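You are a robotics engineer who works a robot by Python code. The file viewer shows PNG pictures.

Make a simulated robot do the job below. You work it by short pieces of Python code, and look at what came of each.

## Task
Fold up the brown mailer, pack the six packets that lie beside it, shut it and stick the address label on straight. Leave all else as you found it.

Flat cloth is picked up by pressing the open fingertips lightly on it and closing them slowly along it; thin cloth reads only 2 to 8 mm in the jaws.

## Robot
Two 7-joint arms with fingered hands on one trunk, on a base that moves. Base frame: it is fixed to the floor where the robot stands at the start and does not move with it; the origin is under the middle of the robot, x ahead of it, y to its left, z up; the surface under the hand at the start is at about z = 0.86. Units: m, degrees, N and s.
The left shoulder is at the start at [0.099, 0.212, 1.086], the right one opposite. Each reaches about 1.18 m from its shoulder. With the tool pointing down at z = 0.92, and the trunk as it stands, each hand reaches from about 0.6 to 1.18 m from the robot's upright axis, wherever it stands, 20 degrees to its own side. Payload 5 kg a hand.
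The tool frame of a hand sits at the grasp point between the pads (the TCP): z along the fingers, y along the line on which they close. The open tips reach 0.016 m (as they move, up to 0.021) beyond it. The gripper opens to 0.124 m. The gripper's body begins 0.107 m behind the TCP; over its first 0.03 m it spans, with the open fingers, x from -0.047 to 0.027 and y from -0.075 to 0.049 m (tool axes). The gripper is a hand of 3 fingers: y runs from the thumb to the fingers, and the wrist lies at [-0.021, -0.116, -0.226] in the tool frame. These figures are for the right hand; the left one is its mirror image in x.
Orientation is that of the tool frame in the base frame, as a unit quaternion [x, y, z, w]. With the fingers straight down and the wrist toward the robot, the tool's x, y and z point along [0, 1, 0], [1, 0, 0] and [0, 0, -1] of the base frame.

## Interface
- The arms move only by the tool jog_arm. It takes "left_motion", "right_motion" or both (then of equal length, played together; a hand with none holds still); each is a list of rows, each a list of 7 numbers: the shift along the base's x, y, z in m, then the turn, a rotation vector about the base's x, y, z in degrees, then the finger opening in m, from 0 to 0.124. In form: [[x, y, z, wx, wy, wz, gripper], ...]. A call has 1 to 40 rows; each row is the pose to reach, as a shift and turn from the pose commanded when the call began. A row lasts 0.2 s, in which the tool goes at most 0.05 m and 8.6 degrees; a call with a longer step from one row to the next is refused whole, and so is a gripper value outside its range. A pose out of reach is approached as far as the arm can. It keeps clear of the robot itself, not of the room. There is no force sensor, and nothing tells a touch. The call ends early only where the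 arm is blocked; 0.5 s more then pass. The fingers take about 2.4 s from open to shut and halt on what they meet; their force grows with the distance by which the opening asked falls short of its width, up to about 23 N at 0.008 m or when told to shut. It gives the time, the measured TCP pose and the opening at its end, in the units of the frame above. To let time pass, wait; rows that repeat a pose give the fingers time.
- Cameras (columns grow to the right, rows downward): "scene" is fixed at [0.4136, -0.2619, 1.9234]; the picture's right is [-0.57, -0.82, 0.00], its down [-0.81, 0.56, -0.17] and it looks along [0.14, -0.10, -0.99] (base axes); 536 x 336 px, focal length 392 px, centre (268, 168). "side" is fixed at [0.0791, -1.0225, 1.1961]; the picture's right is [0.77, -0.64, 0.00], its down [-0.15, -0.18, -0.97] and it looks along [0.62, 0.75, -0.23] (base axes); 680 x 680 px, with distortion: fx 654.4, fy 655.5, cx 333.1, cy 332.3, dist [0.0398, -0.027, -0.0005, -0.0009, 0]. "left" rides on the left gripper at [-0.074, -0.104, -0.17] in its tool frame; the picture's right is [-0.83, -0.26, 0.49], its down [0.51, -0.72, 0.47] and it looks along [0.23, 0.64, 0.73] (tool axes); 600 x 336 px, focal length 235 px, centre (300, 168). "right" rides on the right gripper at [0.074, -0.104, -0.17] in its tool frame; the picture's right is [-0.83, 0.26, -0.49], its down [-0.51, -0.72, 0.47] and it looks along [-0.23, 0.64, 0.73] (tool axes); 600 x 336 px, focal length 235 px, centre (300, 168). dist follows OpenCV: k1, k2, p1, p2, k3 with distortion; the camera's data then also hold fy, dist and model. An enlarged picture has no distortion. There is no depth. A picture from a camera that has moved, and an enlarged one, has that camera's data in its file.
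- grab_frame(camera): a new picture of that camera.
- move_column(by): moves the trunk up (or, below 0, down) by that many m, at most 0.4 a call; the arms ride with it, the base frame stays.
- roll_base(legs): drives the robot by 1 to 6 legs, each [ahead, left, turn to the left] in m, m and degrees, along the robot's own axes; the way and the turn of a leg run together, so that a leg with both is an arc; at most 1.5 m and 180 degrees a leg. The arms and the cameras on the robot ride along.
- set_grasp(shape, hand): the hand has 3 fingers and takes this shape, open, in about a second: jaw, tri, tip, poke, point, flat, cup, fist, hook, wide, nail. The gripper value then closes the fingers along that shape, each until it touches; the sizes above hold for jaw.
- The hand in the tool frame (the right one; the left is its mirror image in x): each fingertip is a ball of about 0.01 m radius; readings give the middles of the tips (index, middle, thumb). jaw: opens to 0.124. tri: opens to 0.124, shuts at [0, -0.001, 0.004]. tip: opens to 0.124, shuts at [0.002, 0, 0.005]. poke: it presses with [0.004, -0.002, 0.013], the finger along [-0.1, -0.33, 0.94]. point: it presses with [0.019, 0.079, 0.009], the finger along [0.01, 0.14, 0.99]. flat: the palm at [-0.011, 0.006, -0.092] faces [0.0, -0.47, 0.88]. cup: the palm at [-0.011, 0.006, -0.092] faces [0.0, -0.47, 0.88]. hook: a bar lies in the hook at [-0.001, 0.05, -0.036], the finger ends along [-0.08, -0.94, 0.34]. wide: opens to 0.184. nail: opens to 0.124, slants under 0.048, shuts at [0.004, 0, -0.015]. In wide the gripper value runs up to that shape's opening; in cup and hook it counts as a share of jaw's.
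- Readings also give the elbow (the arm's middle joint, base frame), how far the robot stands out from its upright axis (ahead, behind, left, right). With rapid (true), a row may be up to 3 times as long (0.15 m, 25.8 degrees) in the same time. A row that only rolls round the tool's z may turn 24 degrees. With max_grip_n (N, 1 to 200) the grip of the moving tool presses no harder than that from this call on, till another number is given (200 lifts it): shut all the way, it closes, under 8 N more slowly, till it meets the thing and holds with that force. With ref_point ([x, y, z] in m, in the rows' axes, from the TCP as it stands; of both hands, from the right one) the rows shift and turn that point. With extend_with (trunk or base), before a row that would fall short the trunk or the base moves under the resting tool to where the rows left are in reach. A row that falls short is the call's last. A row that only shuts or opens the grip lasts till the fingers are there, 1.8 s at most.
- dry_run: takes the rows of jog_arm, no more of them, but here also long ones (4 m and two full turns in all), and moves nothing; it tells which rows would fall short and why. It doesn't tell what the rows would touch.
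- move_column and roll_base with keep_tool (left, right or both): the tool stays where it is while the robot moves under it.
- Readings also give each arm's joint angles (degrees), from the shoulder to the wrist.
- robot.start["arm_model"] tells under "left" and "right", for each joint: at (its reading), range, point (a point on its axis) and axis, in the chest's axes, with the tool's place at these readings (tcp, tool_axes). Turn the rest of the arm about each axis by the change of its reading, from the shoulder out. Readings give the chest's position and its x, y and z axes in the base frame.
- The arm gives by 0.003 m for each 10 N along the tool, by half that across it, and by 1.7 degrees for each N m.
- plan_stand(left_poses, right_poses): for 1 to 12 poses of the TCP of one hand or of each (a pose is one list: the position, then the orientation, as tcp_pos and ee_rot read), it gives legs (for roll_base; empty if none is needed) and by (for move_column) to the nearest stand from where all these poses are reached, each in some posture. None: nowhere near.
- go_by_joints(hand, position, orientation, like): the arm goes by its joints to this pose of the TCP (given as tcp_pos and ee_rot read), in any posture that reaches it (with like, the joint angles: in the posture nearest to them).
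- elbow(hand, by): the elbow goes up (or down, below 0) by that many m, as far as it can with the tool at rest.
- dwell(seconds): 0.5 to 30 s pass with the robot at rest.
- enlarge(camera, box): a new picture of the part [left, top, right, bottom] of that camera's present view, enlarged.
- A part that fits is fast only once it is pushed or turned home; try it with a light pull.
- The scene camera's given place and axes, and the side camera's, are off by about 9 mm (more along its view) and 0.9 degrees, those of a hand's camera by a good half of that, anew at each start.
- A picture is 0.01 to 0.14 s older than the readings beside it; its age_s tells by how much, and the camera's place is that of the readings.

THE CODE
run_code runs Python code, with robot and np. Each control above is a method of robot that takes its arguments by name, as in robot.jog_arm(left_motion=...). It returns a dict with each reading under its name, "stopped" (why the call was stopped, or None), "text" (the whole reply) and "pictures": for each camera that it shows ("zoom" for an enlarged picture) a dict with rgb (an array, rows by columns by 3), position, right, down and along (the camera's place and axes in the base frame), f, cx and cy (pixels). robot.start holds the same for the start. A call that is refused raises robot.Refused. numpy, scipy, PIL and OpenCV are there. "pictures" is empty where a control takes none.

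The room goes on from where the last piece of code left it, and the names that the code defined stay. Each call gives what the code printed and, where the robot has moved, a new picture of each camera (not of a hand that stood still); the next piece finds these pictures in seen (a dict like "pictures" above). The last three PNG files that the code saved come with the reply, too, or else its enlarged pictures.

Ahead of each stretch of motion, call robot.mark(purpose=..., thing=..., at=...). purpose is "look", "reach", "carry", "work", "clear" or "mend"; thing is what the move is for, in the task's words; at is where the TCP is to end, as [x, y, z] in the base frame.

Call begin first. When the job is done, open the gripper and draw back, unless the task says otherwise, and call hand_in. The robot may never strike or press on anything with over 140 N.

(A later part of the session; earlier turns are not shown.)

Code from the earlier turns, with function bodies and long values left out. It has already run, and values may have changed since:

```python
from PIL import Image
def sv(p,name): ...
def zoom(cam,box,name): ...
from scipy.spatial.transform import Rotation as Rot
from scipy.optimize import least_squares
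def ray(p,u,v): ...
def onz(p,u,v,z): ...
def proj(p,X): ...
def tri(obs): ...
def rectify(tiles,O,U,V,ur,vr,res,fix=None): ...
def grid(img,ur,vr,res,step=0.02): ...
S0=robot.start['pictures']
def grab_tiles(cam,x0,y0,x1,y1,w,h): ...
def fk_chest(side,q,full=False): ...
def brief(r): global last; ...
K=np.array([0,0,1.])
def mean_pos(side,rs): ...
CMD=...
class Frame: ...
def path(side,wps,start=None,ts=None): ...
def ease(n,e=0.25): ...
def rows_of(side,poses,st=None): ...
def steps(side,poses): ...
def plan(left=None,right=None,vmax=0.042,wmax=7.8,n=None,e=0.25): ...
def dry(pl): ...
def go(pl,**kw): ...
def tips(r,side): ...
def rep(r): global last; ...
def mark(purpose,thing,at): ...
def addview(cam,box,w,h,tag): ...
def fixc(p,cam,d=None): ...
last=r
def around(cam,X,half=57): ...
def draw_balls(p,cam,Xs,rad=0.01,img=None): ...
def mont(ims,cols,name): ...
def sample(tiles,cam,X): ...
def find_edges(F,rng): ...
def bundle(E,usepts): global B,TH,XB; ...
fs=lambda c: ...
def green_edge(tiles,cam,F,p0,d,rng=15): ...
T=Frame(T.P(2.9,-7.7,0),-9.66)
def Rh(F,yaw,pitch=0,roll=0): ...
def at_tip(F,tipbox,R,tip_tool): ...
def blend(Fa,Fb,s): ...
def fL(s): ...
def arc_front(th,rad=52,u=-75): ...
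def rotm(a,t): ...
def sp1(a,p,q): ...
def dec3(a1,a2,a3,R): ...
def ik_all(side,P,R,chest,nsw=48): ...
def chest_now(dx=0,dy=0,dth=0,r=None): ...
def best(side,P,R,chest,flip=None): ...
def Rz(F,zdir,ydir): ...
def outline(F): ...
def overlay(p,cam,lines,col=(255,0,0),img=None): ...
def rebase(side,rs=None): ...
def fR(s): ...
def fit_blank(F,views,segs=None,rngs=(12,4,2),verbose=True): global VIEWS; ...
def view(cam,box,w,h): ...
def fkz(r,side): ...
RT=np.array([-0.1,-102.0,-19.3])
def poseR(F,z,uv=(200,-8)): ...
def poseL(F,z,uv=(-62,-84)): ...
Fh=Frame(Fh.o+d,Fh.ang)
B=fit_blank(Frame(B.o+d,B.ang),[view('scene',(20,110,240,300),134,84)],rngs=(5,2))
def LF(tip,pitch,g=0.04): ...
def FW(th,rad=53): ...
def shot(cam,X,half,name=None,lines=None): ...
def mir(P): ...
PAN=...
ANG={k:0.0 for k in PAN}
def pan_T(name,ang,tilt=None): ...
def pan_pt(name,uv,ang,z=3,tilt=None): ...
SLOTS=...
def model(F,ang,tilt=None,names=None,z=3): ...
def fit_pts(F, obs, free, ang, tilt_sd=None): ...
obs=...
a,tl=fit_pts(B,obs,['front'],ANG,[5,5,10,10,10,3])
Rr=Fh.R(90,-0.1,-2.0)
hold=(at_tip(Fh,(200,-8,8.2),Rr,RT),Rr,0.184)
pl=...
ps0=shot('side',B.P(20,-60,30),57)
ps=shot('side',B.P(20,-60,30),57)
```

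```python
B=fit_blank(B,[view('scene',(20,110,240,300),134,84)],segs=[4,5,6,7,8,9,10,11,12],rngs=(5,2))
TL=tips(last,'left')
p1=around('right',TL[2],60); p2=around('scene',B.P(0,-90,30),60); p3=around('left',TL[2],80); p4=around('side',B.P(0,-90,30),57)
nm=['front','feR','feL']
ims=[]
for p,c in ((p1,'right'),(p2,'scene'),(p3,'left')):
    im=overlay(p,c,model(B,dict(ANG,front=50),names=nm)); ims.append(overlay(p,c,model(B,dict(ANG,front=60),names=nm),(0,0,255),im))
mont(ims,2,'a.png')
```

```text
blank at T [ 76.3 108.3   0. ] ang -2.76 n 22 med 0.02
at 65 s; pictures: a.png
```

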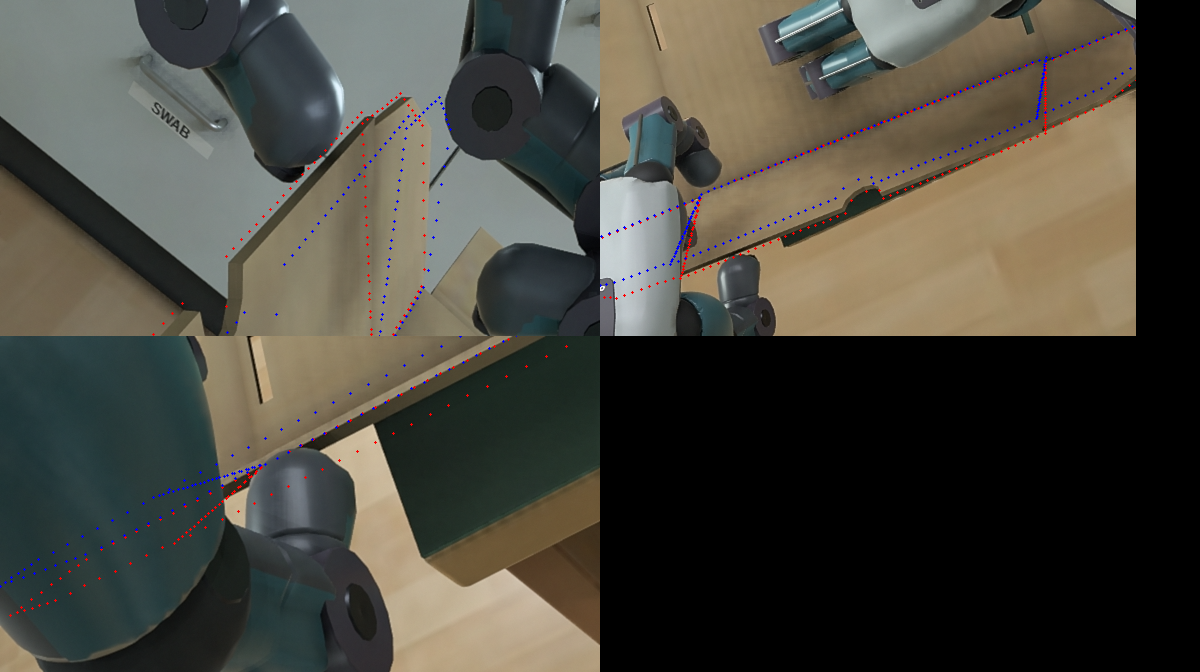

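```python
RI=np.array([8.9,101.2,-18.5]); RM=np.array([-15.6,100.8,-18.1])
def holdR(F,iv,zi,zt,roll=-14,iu=-10):
    pitch=np.degrees((zi-zt)/203.)+(-np.radians(roll)*9/203*57.3)
    R=F.R(90,pitch,roll); return at_tip(F,(iu,iv,zi),R,RI),R,0.184
h=holdR(B,14,7.5,9.0); print(B.inv(h[0]+h[1].apply(np.array([RI,RM,RT])/1000)).round(1))
up=(CMD['right'][0]+np.array([0,0,0.013]),CMD['right'][1],0.184)
pl=plan(right=path('right',[up,holdR(B,13,20,20),h],ts=[2,5,7]),left=path('left',[LF((-72,-128,45),8),LF((-70,-130,40),8)],ts=[3,7]),n=8)
mark('reach','base of the mailer',h[0])
r=go(pl)
B=fit_blank(B,[view('scene',(20,110,240,300),134,84)],segs=[4,5,6,7,8,9,10,11,12],rngs=(5,2))
ps=shot('side',B.P(20,-60,30),57); p2=around('scene',B.P(0,-90,30),60)
ims=[]
for p,c in ((ps,'side'),(p2,'scene')):
    im=overlay(p,c,model(B,dict(ANG,front=40),names=nm)); ims.append(overlay(p,c,model(B,dict(ANG,front=50),names=nm),(0,0,255),im))
mont(ims,2,'a.png')
```

```text
[[-10.   14.    7.5]
 [ -9.6  37.9  13. ]
 [193.2  22.7   9.8]]
t 67.4 stopped None
  left tcp [-72.5 -98.7  27.7] err [ 0.5 -1.1  0.6] [-0.2 -0.1  0.3] g 0.0406 q [53.8, 33.9, -72.2, 126.9, 6.7, -84.4, 66.8]
     tips(box) [[-68.7, -71.2, 46.8], [-85.7, -110.3, 83.2], [-69.3, -130.9, 39.4]] tool [[-4.0, 29.8, -15.2], [13.1, -3.9, -56.6], [-3.1, -30.4, -16.0]]
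  right tcp [90.5 28.  -5.2] err [-0.7  0.8  3.4] [0.2 0.3 0.3] g 0.1839 q [-57.5, 134.4, 28.4, 107.9, -12.1, 2.1, 74.4]
     tips(box) [[-10.4, 14.1, 12.8], [-10.6, 37.7, 16.7], [194.6, 25.4, 13.6]] tool [[8.8, 101.1, -19.9], [-15.1, 101.2, -17.9], [-1.7, -104.0, -19.8]]
blank at T [ 76.4 108.2   0. ] ang -2.73 n 23 med 0.08
at 67 s; pictures: scene, right, left, side, a.png
```

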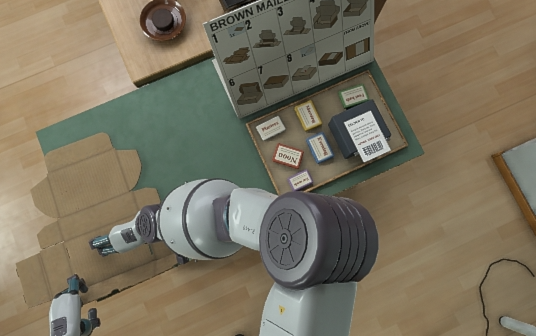

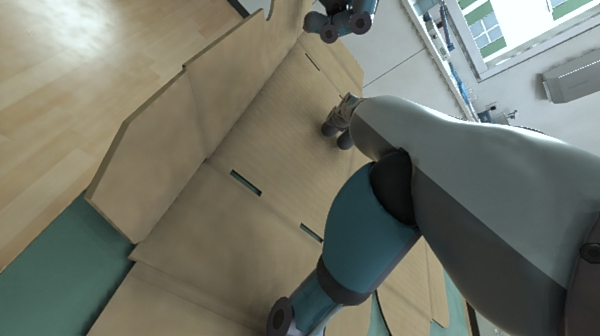

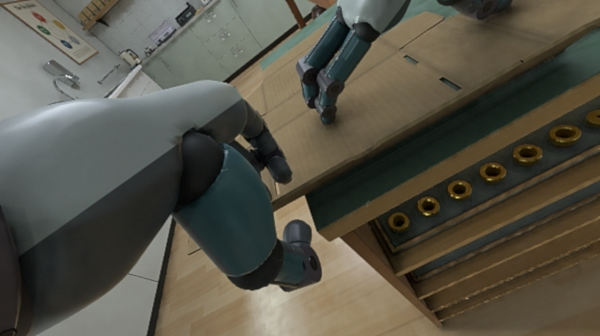

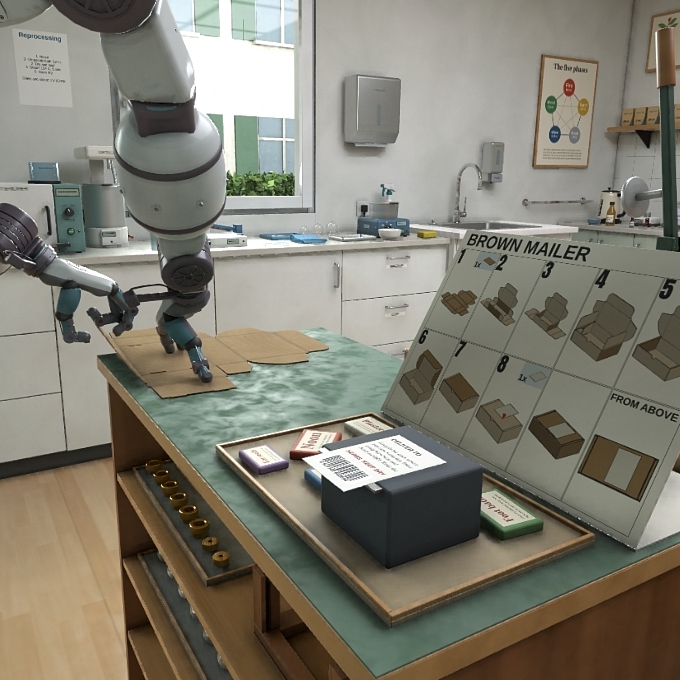

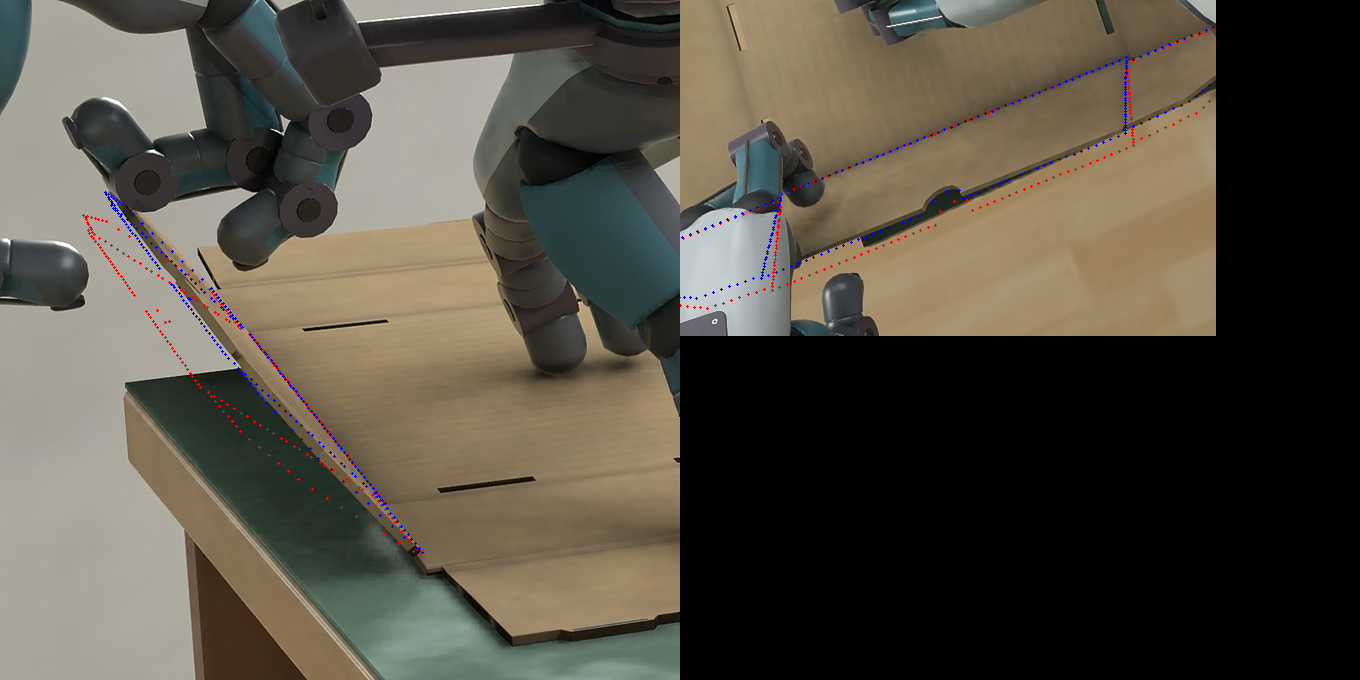

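```python
def FW2(th,pitch,rad=52,u=-68):
    t=np.radians(th); n=np.array([-np.sin(t),-np.cos(t)]); e=np.array([-np.cos(t),np.sin(t)]); p=np.radians(pitch)
    nail=np.array([7.4*np.cos(p)+11*np.sin(p),7.4*np.sin(p)-11*np.cos(p)])
    c=np.array([-67,1.5])+rad*e+(1.5+max(10,-n@nail))*n
    return LF((u,c[0],c[1]),pitch)
mark('work','front wall of the mailer',FW2(157,0)[0])
r=go(plan(left=path('left',[FW2(th,8-(th-50)/13) for th in (52,75,98,120,140,157)]),vmax=0.018))
ps0=shot('side',B.P(20,-60,30),57)
mark('clear','front wall of the mailer',LF((-70,-105,75),3)[0])
r=go(plan(left=path('left',[FW2(135,1,54),FW2(110,2,55),FW2(90,3,56),LF((-70,-103,60),3)]),vmax=0.025))
ps=shot('side',B.P(20,-60,30),57)
im=overlay(ps,'side',model(B,dict(ANG,front=90),names=nm)); im=overlay(ps,'side',model(B,dict(ANG,front=75),names=nm),(0,0,255),im)
mont([overlay(ps0,'side',model(B,dict(ANG,front=155),names=nm)),im],2,'a.png')
```

```text
t 69.5 stopped None
  left tcp [-70.8   4.4  19.6] err [ 0.2 -1.1  1.8] [ 0.  -0.4  0.2] g 0.0413 q [61.2, 27.2, -68.5, 110.1, 21.7, -81.0, 59.3]
     tips(box) [[-67.0, 34.2, 34.7], [-84.3, 0.6, 76.1], [-67.6, -26.1, 36.4]] tool [[-4.0, 29.8, -15.2], [13.1, -3.9, -56.6], [-3.2, -30.5, -16.7]]
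  right tcp [91.2 29.5 -4.7] err [0.1 2.2 3.9] [ 0.3  0.2 -0.2] g 0.1838 q [-57.4, 134.3, 28.5, 107.9, -12.0, 2.0, 74.5]
     tips(box) [[-10.1, 16.7, 13.7], [-9.8, 40.0, 17.1], [194.0, 24.2, 14.2]] tool [[8.3, 101.4, -20.3], [-15.1, 101.2, -17.9], [0.0, -102.7, -20.3]]
t 70.7 stopped None
  left tcp [-74.8 -72.6  43.5] err [-1.8 -0.8 -0.8] [ 0.2 -0.2  0.1] g 0.0408 q [58.0, 32.0, -70.1, 123.5, 15.9, -86.2, 64.4]
     tips(box) [[-70.9, -43.7, 60.4], [-88.1, -79.7, 99.7], [-72.2, -104.4, 57.4]] tool [[-4.0, 29.8, -15.2], [13.1, -3.9, -56.6], [-2.5, -31.0, -15.6]]
  right tcp [91.  29.9 -4.4] err [-0.   2.6  4.2] [ 0.3  0.6 -0.2] g 0.1838 q [-57.6, 134.1, 28.7, 107.8, -12.0, 2.2, 74.4]
     tips(box) [[-10.1, 16.8, 12.8], [-9.9, 40.3, 18.0], [194.0, 24.6, 13.9]] tool [[9.0, 101.3, -18.7], [-15.1, 101.2, -17.9], [0.0, -102.7, -20.3]]
at 71 s; pictures: scene, left, side, a.png
```

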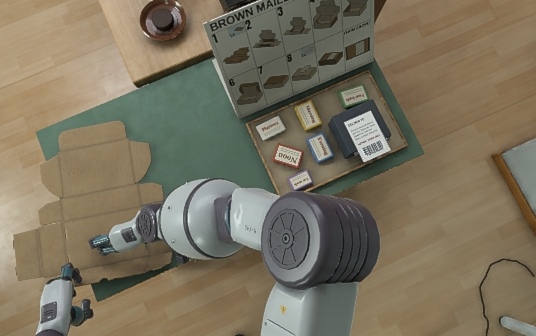

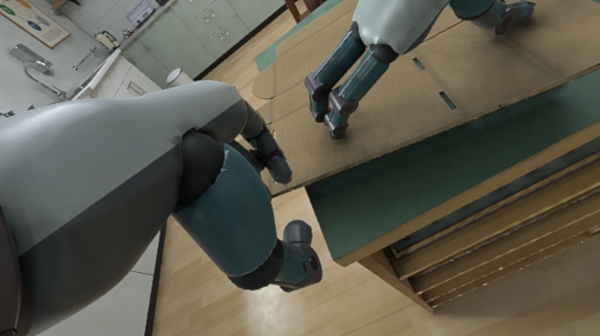

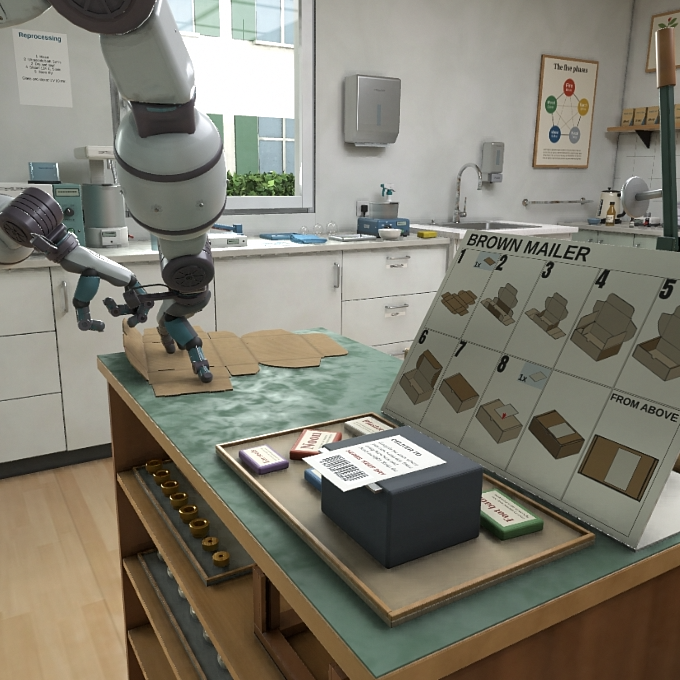

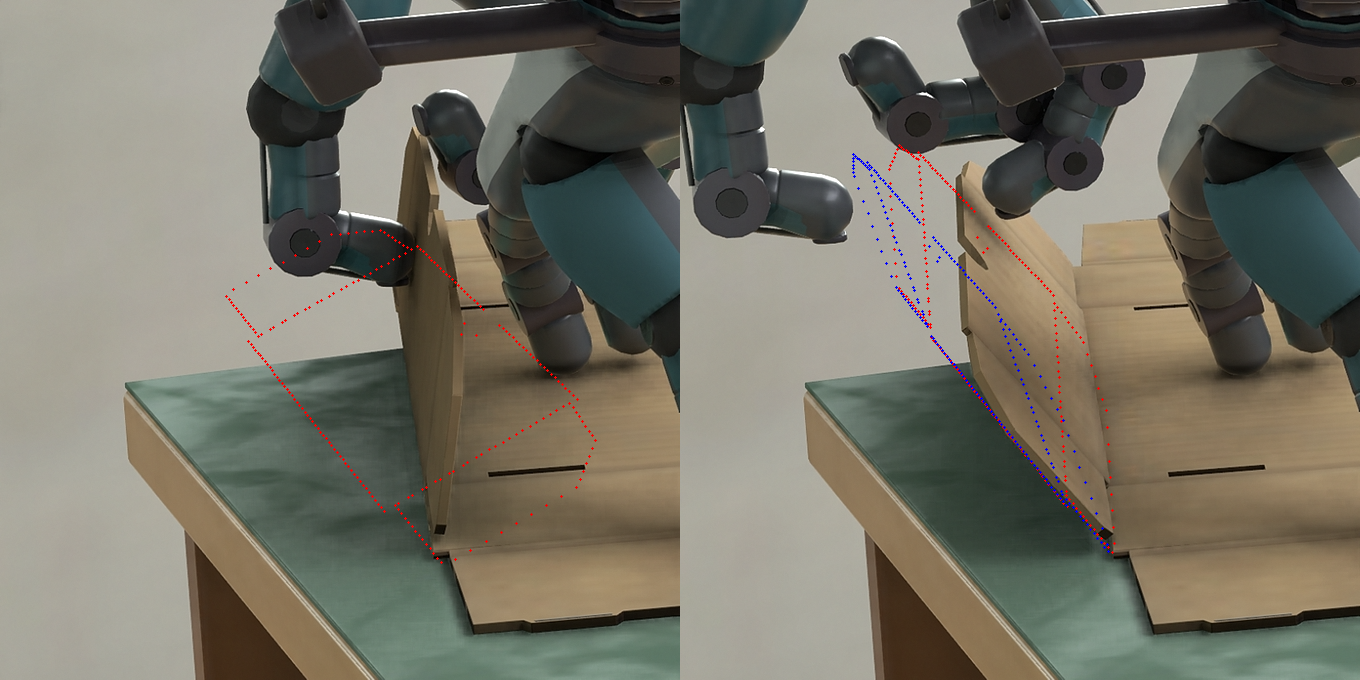

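```python
Bold=B
c=Bold.P(194,24,0); Z=rotm(K,np.radians(-12)); G=Frame(c+Z@(Bold.o-c),Bold.ang-12)
B=fit_blank(G,[view('scene',(10,100,240,300),134,84)],segs=[4,5,6,7,8,9,10,11,12],rngs=(14,5,2))
p2=around('scene',B.P(0,-70,30),66); p3=robot.enlarge(camera='scene',box=[0,110,330,317])['pictures']['zoom']
ims=[]
for p,c_ in ((ps,'side'),(p2,'scene')):
    im=overlay(p,c_,model(B,dict(ANG,front=50),names=nm)); ims.append(overlay(p,c_,model(B,dict(ANG,front=60),names=nm),(0,0,255),im))
ims.append(overlay(ps0,'side',model(B,dict(ANG,front=90),names=nm))); ims.append(overlay(p3,'scene',model(B,dict(ANG,front=55))))
mont(ims,2,'a.png')
print('table corner',B.inv(T.P(0,0,0)),'left edge',B.inv(T.P(0,150,0)),B.inv(T.P(0,300,0)),B.inv(T.P(0,450,0)))
```

```text
blank at T [ 78.3 141.8   0. ] ang -12.62 n 26 med 0.07
table corner [ -45.42  -155.489    0.   ] left edge [-78.1863  -9.1115   0.    ] [-110.9526  137.266     0.    ] [-143.7188  283.6435    0.    ]
at 71 s; pictures: a.png
```

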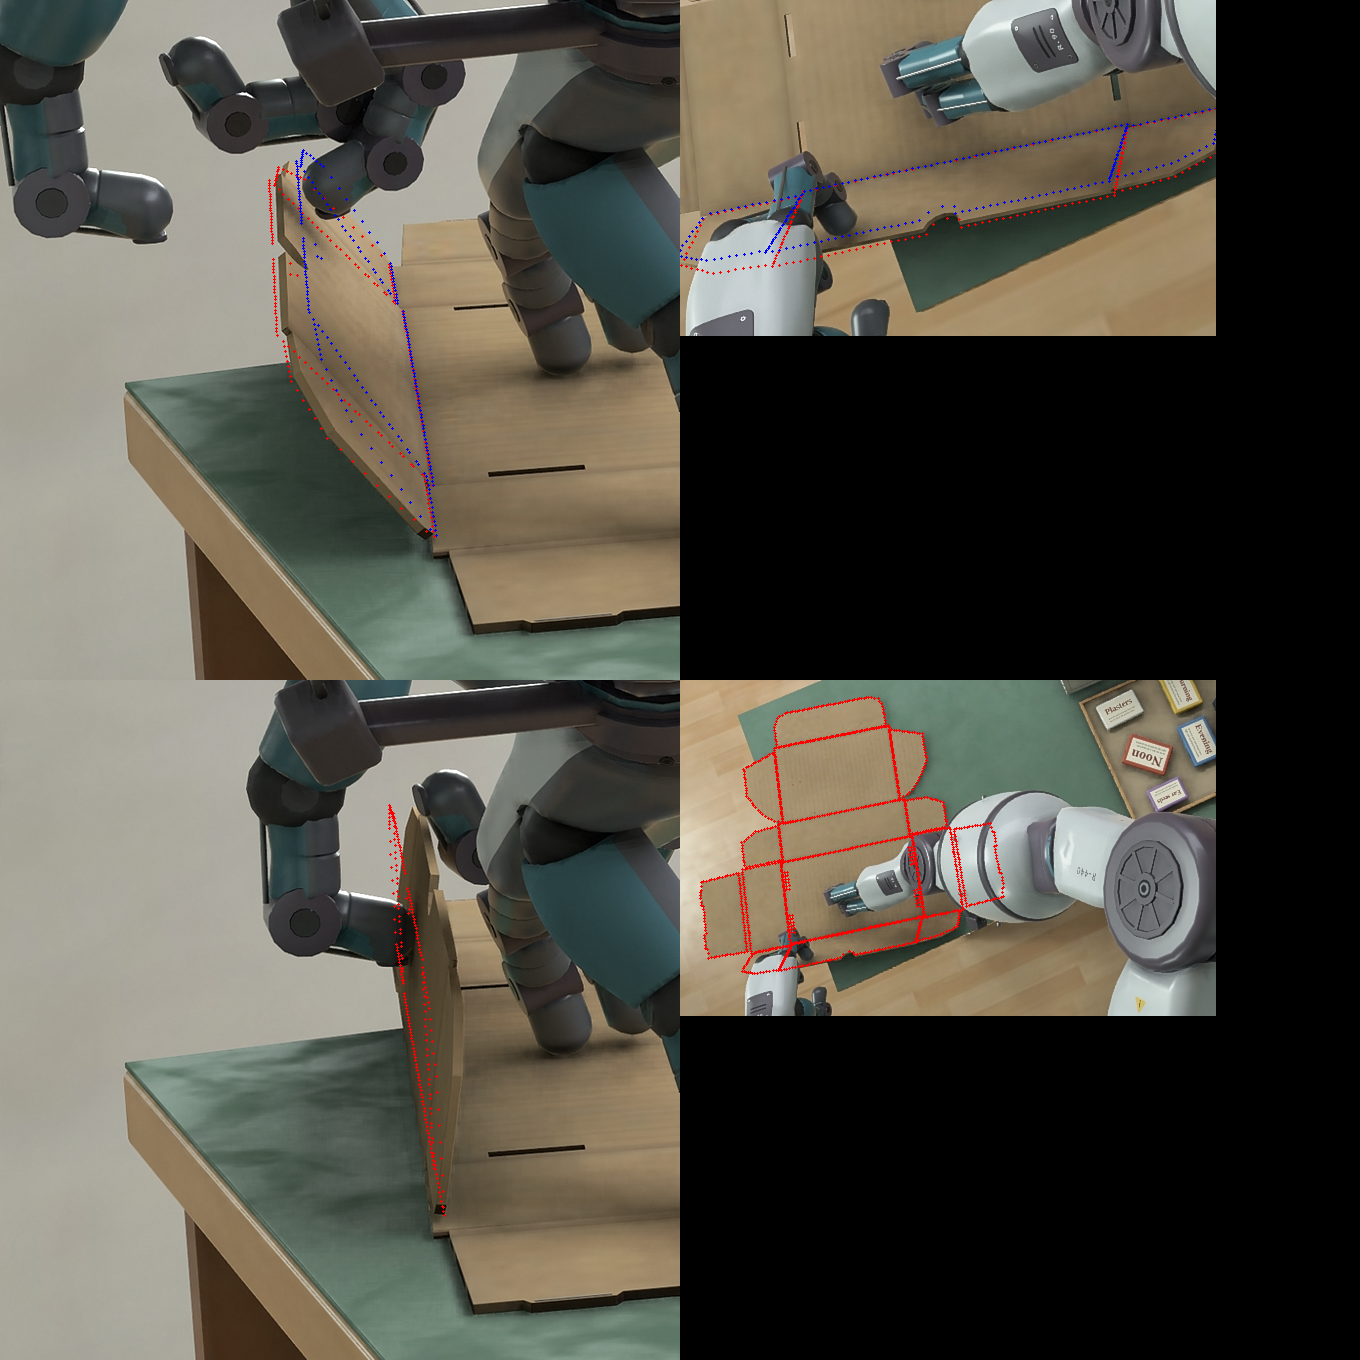

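```python
print(B.inv(tips(last,'left')).round(1),B.inv(tips(last,'right')).round(1))
h=holdR(B,10,3.0,9.0,roll=-4,iu=-25); print(B.inv(h[0]+h[1].apply(np.array([RI,RM,RT])/1000)).round(1))
up=(CMD['right'][0]+np.array([0,0,0.012]),CMD['right'][1],0.184)
pl=plan(right=path('right',[up,holdR(B,9,20,20,roll=-5,iu=-24),h],ts=[2,5,8]),left=path('left',[LF((-65,-140,58),5),LF((-80,-128,48),8)],ts=[4,8]),n=9)
mark('mend','base of the mailer',h[0])
r=go(pl)
mark('work','front wall of the mailer',FW2(150,0,u=-80)[0])
r=go(plan(left=path('left',[FW2(th,8-(th-50)/13,u=-80) for th in (58,78,98,118)]),vmax=0.014))
ps0=shot('side',B.P(20,-60,30),57)
Image.fromarray(overlay(ps0,'side',model(B,dict(ANG,front=115),names=nm+['base','outR','inR']))).save('a.png')
```

```text
[[ -56.8  -88.4   60.4]
 [ -67.6 -126.8   99.7]
 [ -47.7 -148.5   57.4]] [[ -7.3 -18.4  12.8]
 [-11.1   4.8  18. ]
 [192.3  24.4  13.9]]
[[-25.   10.    3. ]
 [-24.6  34.5   4.3]
 [178.1  18.5   9.8]]
t 73.7 stopped None
  left tcp [-84.5 -96.4  34.9] err [-1.5 -0.8 -0.2] [-0.3 -0.2  0.1] g 0.0408 q [58.0, 37.3, -69.7, 121.4, 17.3, -71.3, 55.8]
     tips(box) [[-80.6, -68.9, 54.0], [-97.7, -107.9, 90.4], [-81.9, -129.2, 46.2]] tool [[-4.0, 29.8, -15.2], [13.1, -3.9, -56.6], [-2.5, -31.0, -15.6]]
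  right tcp [74.4 20.  -6.5] err [-2.3  0.   5.7] [0.5 1.8 0.1] g 0.1842 q [-57.2, 139.1, 27.2, 103.2, -3.0, 5.9, 82.8]
     tips(box) [[-26.8, 9.6, 12.0], [-28.4, 34.3, 14.8], [178.7, 18.5, 12.8]] tool [[9.0, 101.3, -18.7], [-15.9, 102.9, -19.6], [0.0, -104.2, -19.9]]
t 75.6 stopped None
  left tcp [-83.5 -23.9  38. ] err [-0.5 -0.5  0.1] [0.  0.1 0.1] g 0.0416 q [64.7, 30.8, -69.7, 109.8, 26.7, -71.8, 50.8]
     tips(box) [[-79.5, 5.1, 54.6], [-96.5, -30.6, 94.4], [-80.7, -57.3, 52.2]] tool [[-4.0, 29.8, -15.2], [13.1, -3.9, -56.6], [-2.7, -32.7, -15.8]]
  right tcp [76.1 21.5 -5.7] err [-0.6  1.5  6.5] [ 0.6  2.  -0.2] g 0.1842 q [-57.0, 139.1, 27.2, 103.4, -2.8, 5.5, 82.9]
     tips(box) [[-25.2, 11.6, 13.0], [-25.9, 37.4, 16.2], [180.4, 19.3, 13.3]] tool [[9.0, 101.3, -18.7], [-17.0, 102.2, -19.8], [0.0, -104.2, -19.9]]
at 76 s; pictures: scene, right, left, side, a.png
```

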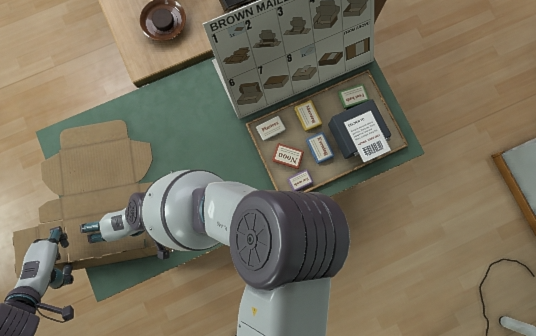

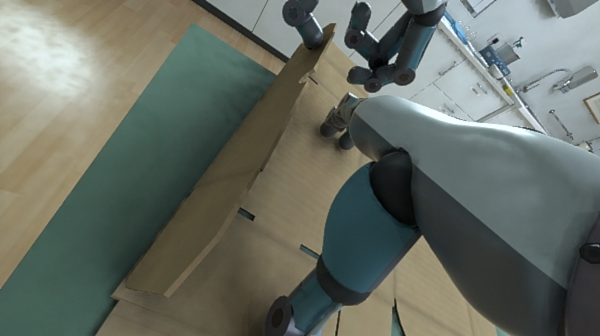

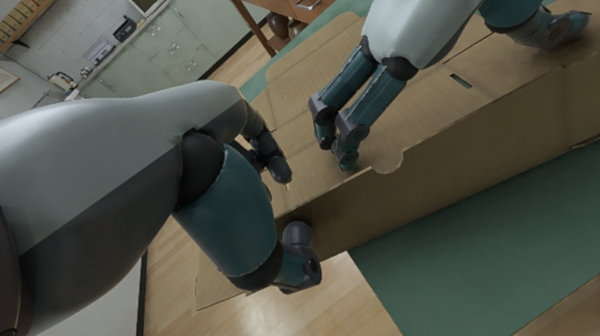

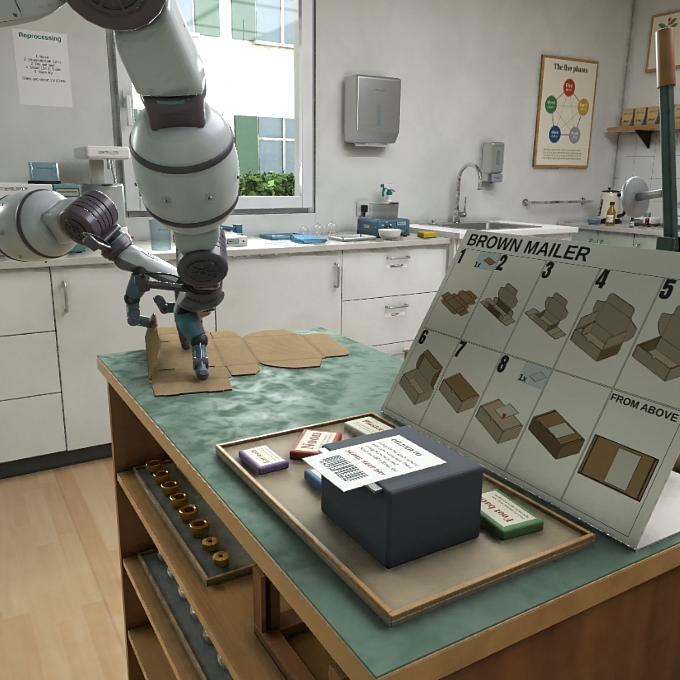

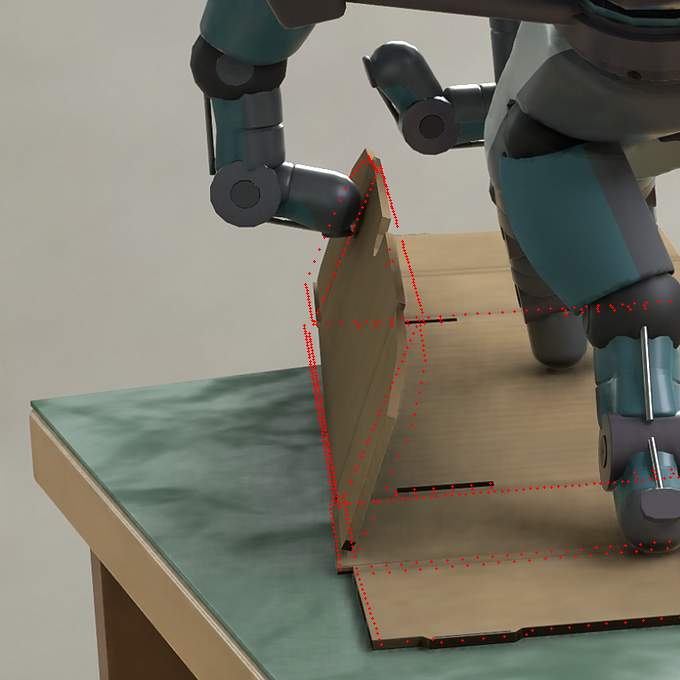

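```python
B=fit_blank(B,[view('scene',(10,100,240,300),134,84)],segs=[4,5,6,7,8,9,10,11,12],rngs=(7,2))
r=go(plan(left=path('left',[FW2(th,8-(th-50)/13,u=-80) for th in (126,140,154)]),vmax=0.012))
B=fit_blank(B,[view('scene',(10,100,240,300),134,84)],segs=[4,5,6,7,8,9,10,11,12],rngs=(7,2))
ps0=shot('side',B.P(20,-60,30),57)
im=overlay(ps0,'side',model(B,dict(ANG,front=150),names=nm)); im=overlay(ps0,'side',model(B,dict(ANG,front=140),names=nm),(0,0,255),im)
Image.fromarray(im).save('a.png')
```

```text
blank at T [ 77.7 145.    0. ] ang -13.72 n 24 med 0.07
t 76.9 stopped None
  left tcp [-82.8   1.6  26.5] err [ 0.2 -2.   6.4] [-0.2 -0.1  0.1] g 0.0422 q [66.4, 27.6, -69.6, 102.7, 31.2, -70.6, 46.5]
     tips(box) [[-78.9, 31.4, 41.6], [-96.0, -2.1, 83.1], [-81.1, -28.7, 44.6]] tool [[-4.0, 29.8, -15.2], [13.1, -3.9, -56.6], [-1.7, -30.4, -18.0]]
  right tcp [77.3 20.4 -6. ] err [-0.3  1.9  6.2] [ 0.7  1.9 -0.8] g 0.1835 q [-57.1, 139.0, 27.3, 103.3, -2.7, 5.1, 83.1]
     tips(box) [[-23.9, 9.6, 12.6], [-23.7, 35.3, 14.3], [180.7, 20.6, 13.5]] tool [[9.0, 101.3, -18.7], [-16.8, 101.0, -18.3], [-1.5, -103.3, -20.1]]
blank at T [ 79.8 150.    0. ] ang -15.57 n 24 med 0.08
at 77 s; pictures: scene, left, side, a.png
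```

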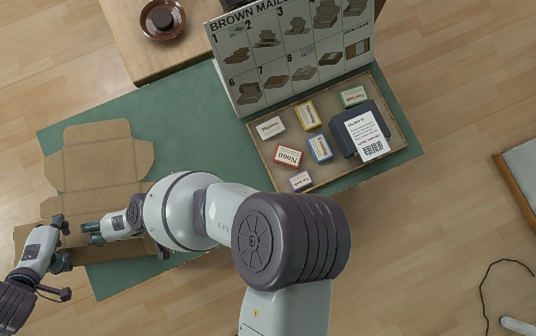

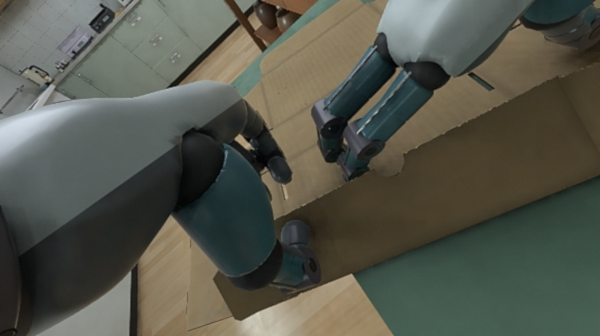

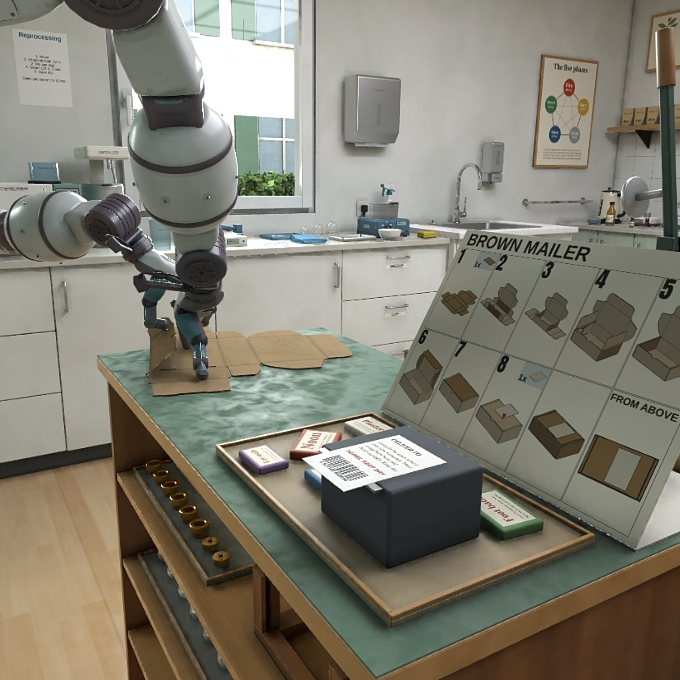

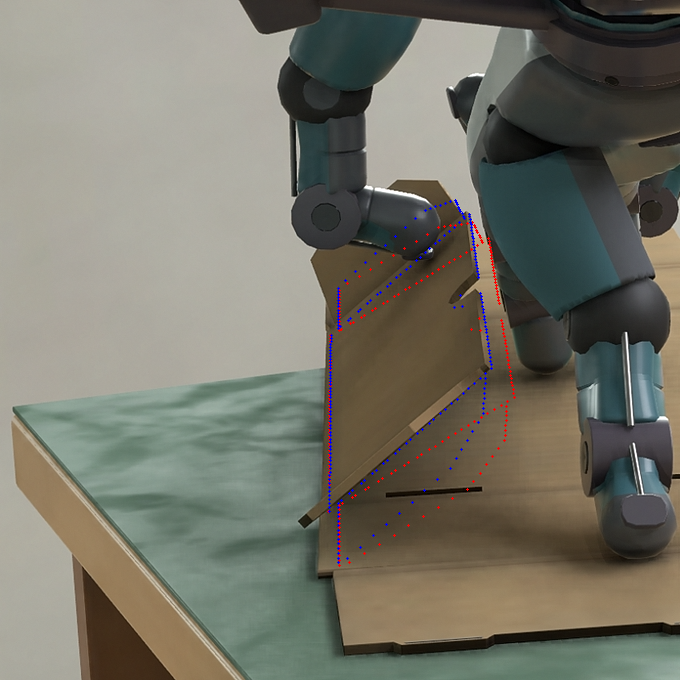

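```python
pz=around('side',B.P(135,-60,15),57); pr=around('right',B.P(135,-60,10),60); Image.fromarray(np.asarray(pr['rgb']).astype(np.uint8)).save('b.png')
mark('clear','front wall of the mailer',LF((-85,-112,72),3)[0])
r=go(plan(left=path('left',[FW2(125,2,54,u=-80),FW2(100,3,56,u=-80),LF((-82,-95,62),3),LF((-86,-108,66),3)]),vmax=0.02))
B=fit_blank(B,[view('scene',(10,100,240,300),134,84)],segs=[4,5,6,7,8,9,10,11,12],rngs=(5,2))
ps=shot('side',B.P(20,-60,30),57)
im=overlay(ps,'side',model(B,dict(ANG,front=80),names=nm)); im=overlay(ps,'side',model(B,dict(ANG,front=70),names=nm),(0,0,255),im)
Image.fromarray(im).save('a.png')
```

```text
t 79.0 stopped None
  left tcp [-89.9 -76.8  49.7] err [-0.9 -0.  -0.6] [-0.1  0.1  0.4] g 0.0398 q [63.6, 35.5, -69.2, 116.1, 28.1, -71.7, 49.5]
     tips(box) [[-86.1, -47.8, 66.4], [-102.9, -83.7, 106.0], [-86.6, -107.4, 64.2]] tool [[-4.0, 29.8, -15.2], [13.1, -3.9, -56.6], [-3.1, -29.8, -16.0]]
  right tcp [74.6 18.  -5.7] err [-1.7  2.4  6.5] [ 0.5  2.  -0.6] g 0.1839 q [-57.1, 138.9, 27.3, 103.4, -2.7, 5.2, 83.0]
     tips(box) [[-26.0, 3.6, 13.0], [-27.3, 27.4, 13.9], [178.3, 20.2, 13.4]] tool [[9.0, 101.3, -18.7], [-14.8, 101.6, -17.7], [0.4, -103.5, -20.0]]
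blank at T [ 79.7 149.9   0. ] ang -15.57 n 24 med 0.08
at 79 s; pictures: scene, left, side, b.png, a.png
```

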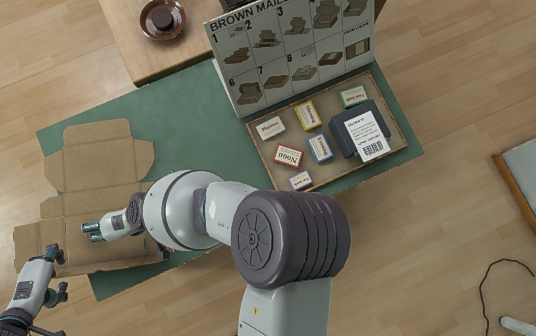

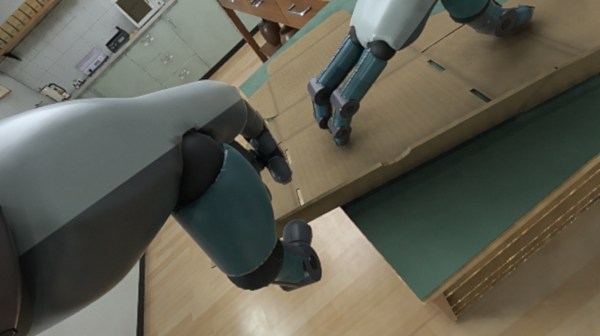

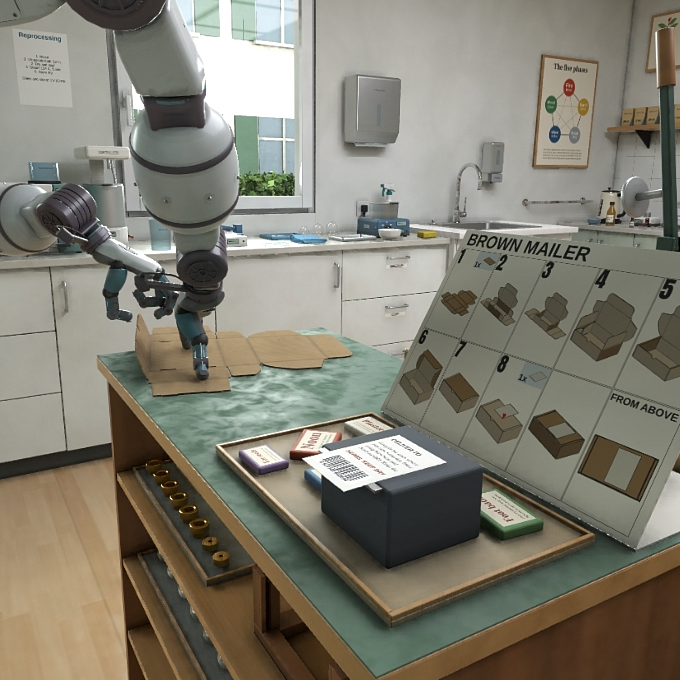

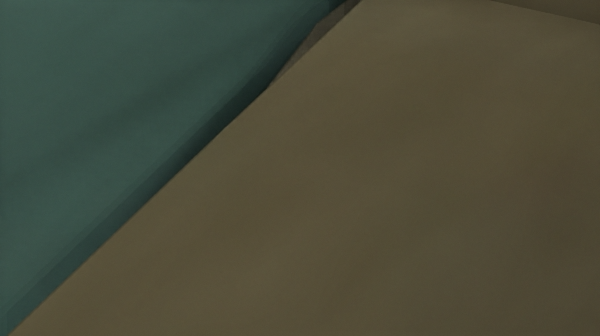

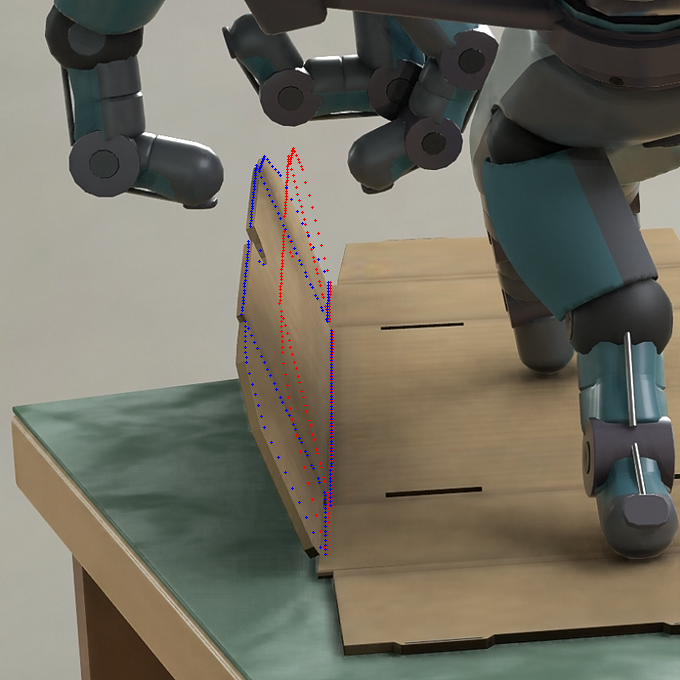

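```python
ANG['front']=70
def on_tool_plane(p,cam,uv,P,R,x):
    o,d=ray(fixc(p,cam),*uv); o=R.inv().apply(o-P)*1000; d=R.inv().apply(d); return (o+d*(x-o[0])/d[0]).round(0)
P0=np.array([0.4865,-0.568,1.0513]); R0_=Rot.from_quat([0.7071,0.7071,0,0])
zz=dict(S0['side']); zz.pop('dist'); zz.pop('fy'); k=680/250; zz['f']=654.4*k; zz['cx']=(333.1-230)*k; zz['cy']=(332.3-120)*k
for n,uv,x in (('T tip',(165,630),0),('T ip',(182,550),0),('T mcp',(205,425),0),('T base',(230,265),0),('M tip',(498,580),-16),('M dip',(515,530),-16),('M pip',(520,440),-18),('M mcp',(450,320),-20),('wrist ring',(200,110),-21),('palm low',(350,330),-15)):
    print(n,on_tool_plane(zz,'side',uv,P0,R0_,x))
pl_=robot.grab_frame(camera='left')['pictures']['left']
Pr=np.array(last['right_tcp_pos']); Rr_=Rot.from_quat(last['right_ee_rot'])
for n,uv,x in (('I tip',(343,137),9),('I dip',(343,123),9),('I pip',(342,103),9),('I mcp',(381,48),9),('T tip',(521,14),0),('T ip',(497,20),0)):
    print('wide',n,on_tool_plane(pl_,'left',uv,Pr,Rr_,x))
print([B.inv(T.P(0,v,0)).round(0) for v in (0,100,200,250,300)])
p=robot.enlarge(camera='left',box=[290,0,600,174])['pictures']['zoom']; sv(p,'a.png')
```

```text
T tip [  0. -74.   2.]
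T ip [  0. -66. -24.]
T mcp [  0. -57. -65.]
T base [   0.  -46. -117.]
M tip [-16.  71.   4.]
M dip [-16.  79. -14.]
M pip [-18.  78. -49.]
M mcp [-20.  37. -96.]
wrist ring [ -21.  -75. -165.]
palm low [-15.  -6. -94.]
wide I tip [  9.  99. -21.]
wide I dip [  9.  91. -41.]
wide I pip [  9.  83. -67.]
wide I mcp [  9.  33. -94.]
wide T tip [   0. -107.  -23.]
wide T ip [  0. -82. -35.]
[array([ -37., -166.,    0.]), array([-63., -69.,   0.]), array([-90.,  27.,   0.]), array([-104.,   75.,    0.]), array([-117.,  123.,    0.])]
at 79 s; pictures: a.png
```

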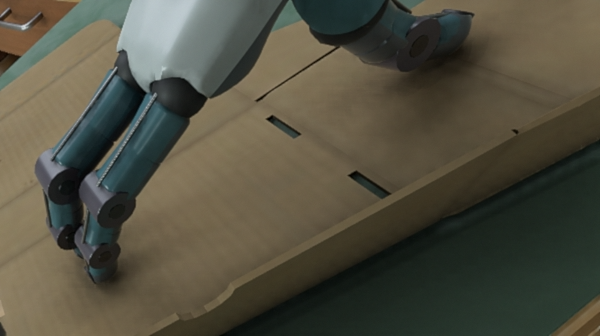

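```python
LI=np.array([-4.0,29.8,-15.2])
def about(F,uv,a,d=(0,0)):
    c=F.P(uv[0],uv[1],0); return Frame(c+rotm(K,np.radians(a))@(F.o-c)+F.M@np.r_[d,0]/1000,F.ang+a)
Bs=B; tuv=(176.5,19)
def Fs(s): return about(Bs,tuv,15.0*s,(-4*s,0))
print('target',T.inv(Fs(1).o),Fs(1).ang-T.ang,[Fs(1).inv(T.P(0,v,0)).round(0) for v in (0,100,230)])
yaw0=np.degrees((CMD['right'][1]*B.R(90,0,-4).inv()).as_rotvec()[2]); print(yaw0)
def pR(F,z,pitch=4,dy=0): R=F.R(90+dy,pitch,-4); return at_tip(F,(*tuv,z),R,RT),R,0.184
def pL(F,v,z=47): R=F.R(0,-12); return at_tip(F,(-85,v,z),R,LI),R,0.04
pl=plan(right=path('right',[pR(Bs,11,4,yaw0),pR(Fs(0.1),11,4,yaw0*.8),pR(Fs(0.55),11,4,yaw0*.3),pR(Fs(1),11)],ts=[3,4.5,7.5,10.5]),
        left=path('left',[pL(Bs,-62),pL(Fs(0.1),-77),pL(Fs(0.55),-77),pL(Fs(1),-77)],ts=[3,4.5,7.5,10.5]),n=12,e=0.15)
mark('mend','brown mailer',pL(Fs(1),-77)[0])
r=go(pl)
B=fit_blank(Fs(1),[view('scene',(10,100,240,300),134,84)],segs=[4,5,6,7,8,9,10,11,12],rngs=(14,5,2))
print([B.inv(T.P(0,v,0)).round(0) for v in (0,100,230)])
p3=robot.enlarge(camera='scene',box=[0,110,330,317])['pictures']['zoom']
Image.fromarray(overlay(p3,'scene',model(B,ANG))).save('a.png')
```

```text
target [ 74.26   104.6899   0.    ] -0.5671024842109844 [array([ -73., -105.,    0.]), array([-74.,  -5.,   0.]), array([-75., 125.,   0.])]
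2.8436398987794655
t 82.5 stopped None
  left tcp [ -51.  -174.1   38.7] err [-0.2 -0.4  0.4] [ 0.1 -0.3  0.3] g 0.0388 q [62.1, 33.0, -70.6, 122.9, 33.0, -93.0, 66.6]
     tips(box) [[-55.9, -141.9, 46.0], [-66.0, -170.0, 94.8], [-40.8, -199.8, 60.4]] tool [[-3.8, 30.1, -13.8], [13.1, -3.9, -56.6], [-3.1, -31.4, -15.5]]
  right tcp [74.8 -6.  -0.3] err [2.  1.  0.8] [ 0.5 -0.5  0.1] g 0.1835 q [-59.5, 135.6, 31.9, 102.6, -11.1, 15.4, 79.0]
     tips(box) [[-19.0, -42.5, 23.6], [-25.3, -18.5, 25.6], [175.1, 20.1, 12.7]] tool [[9.0, 101.3, -18.7], [-15.9, 101.1, -18.9], [0.0, -102.7, -19.1]]
blank at T [ 73.5 110.8   0. ] ang -2.99 n 21 med 0.1
[array([ -68., -114.,    0.]), array([-73., -15.,   0.]), array([-80., 115.,   0.])]
at 83 s; pictures: scene, right, left, side, a.png
```

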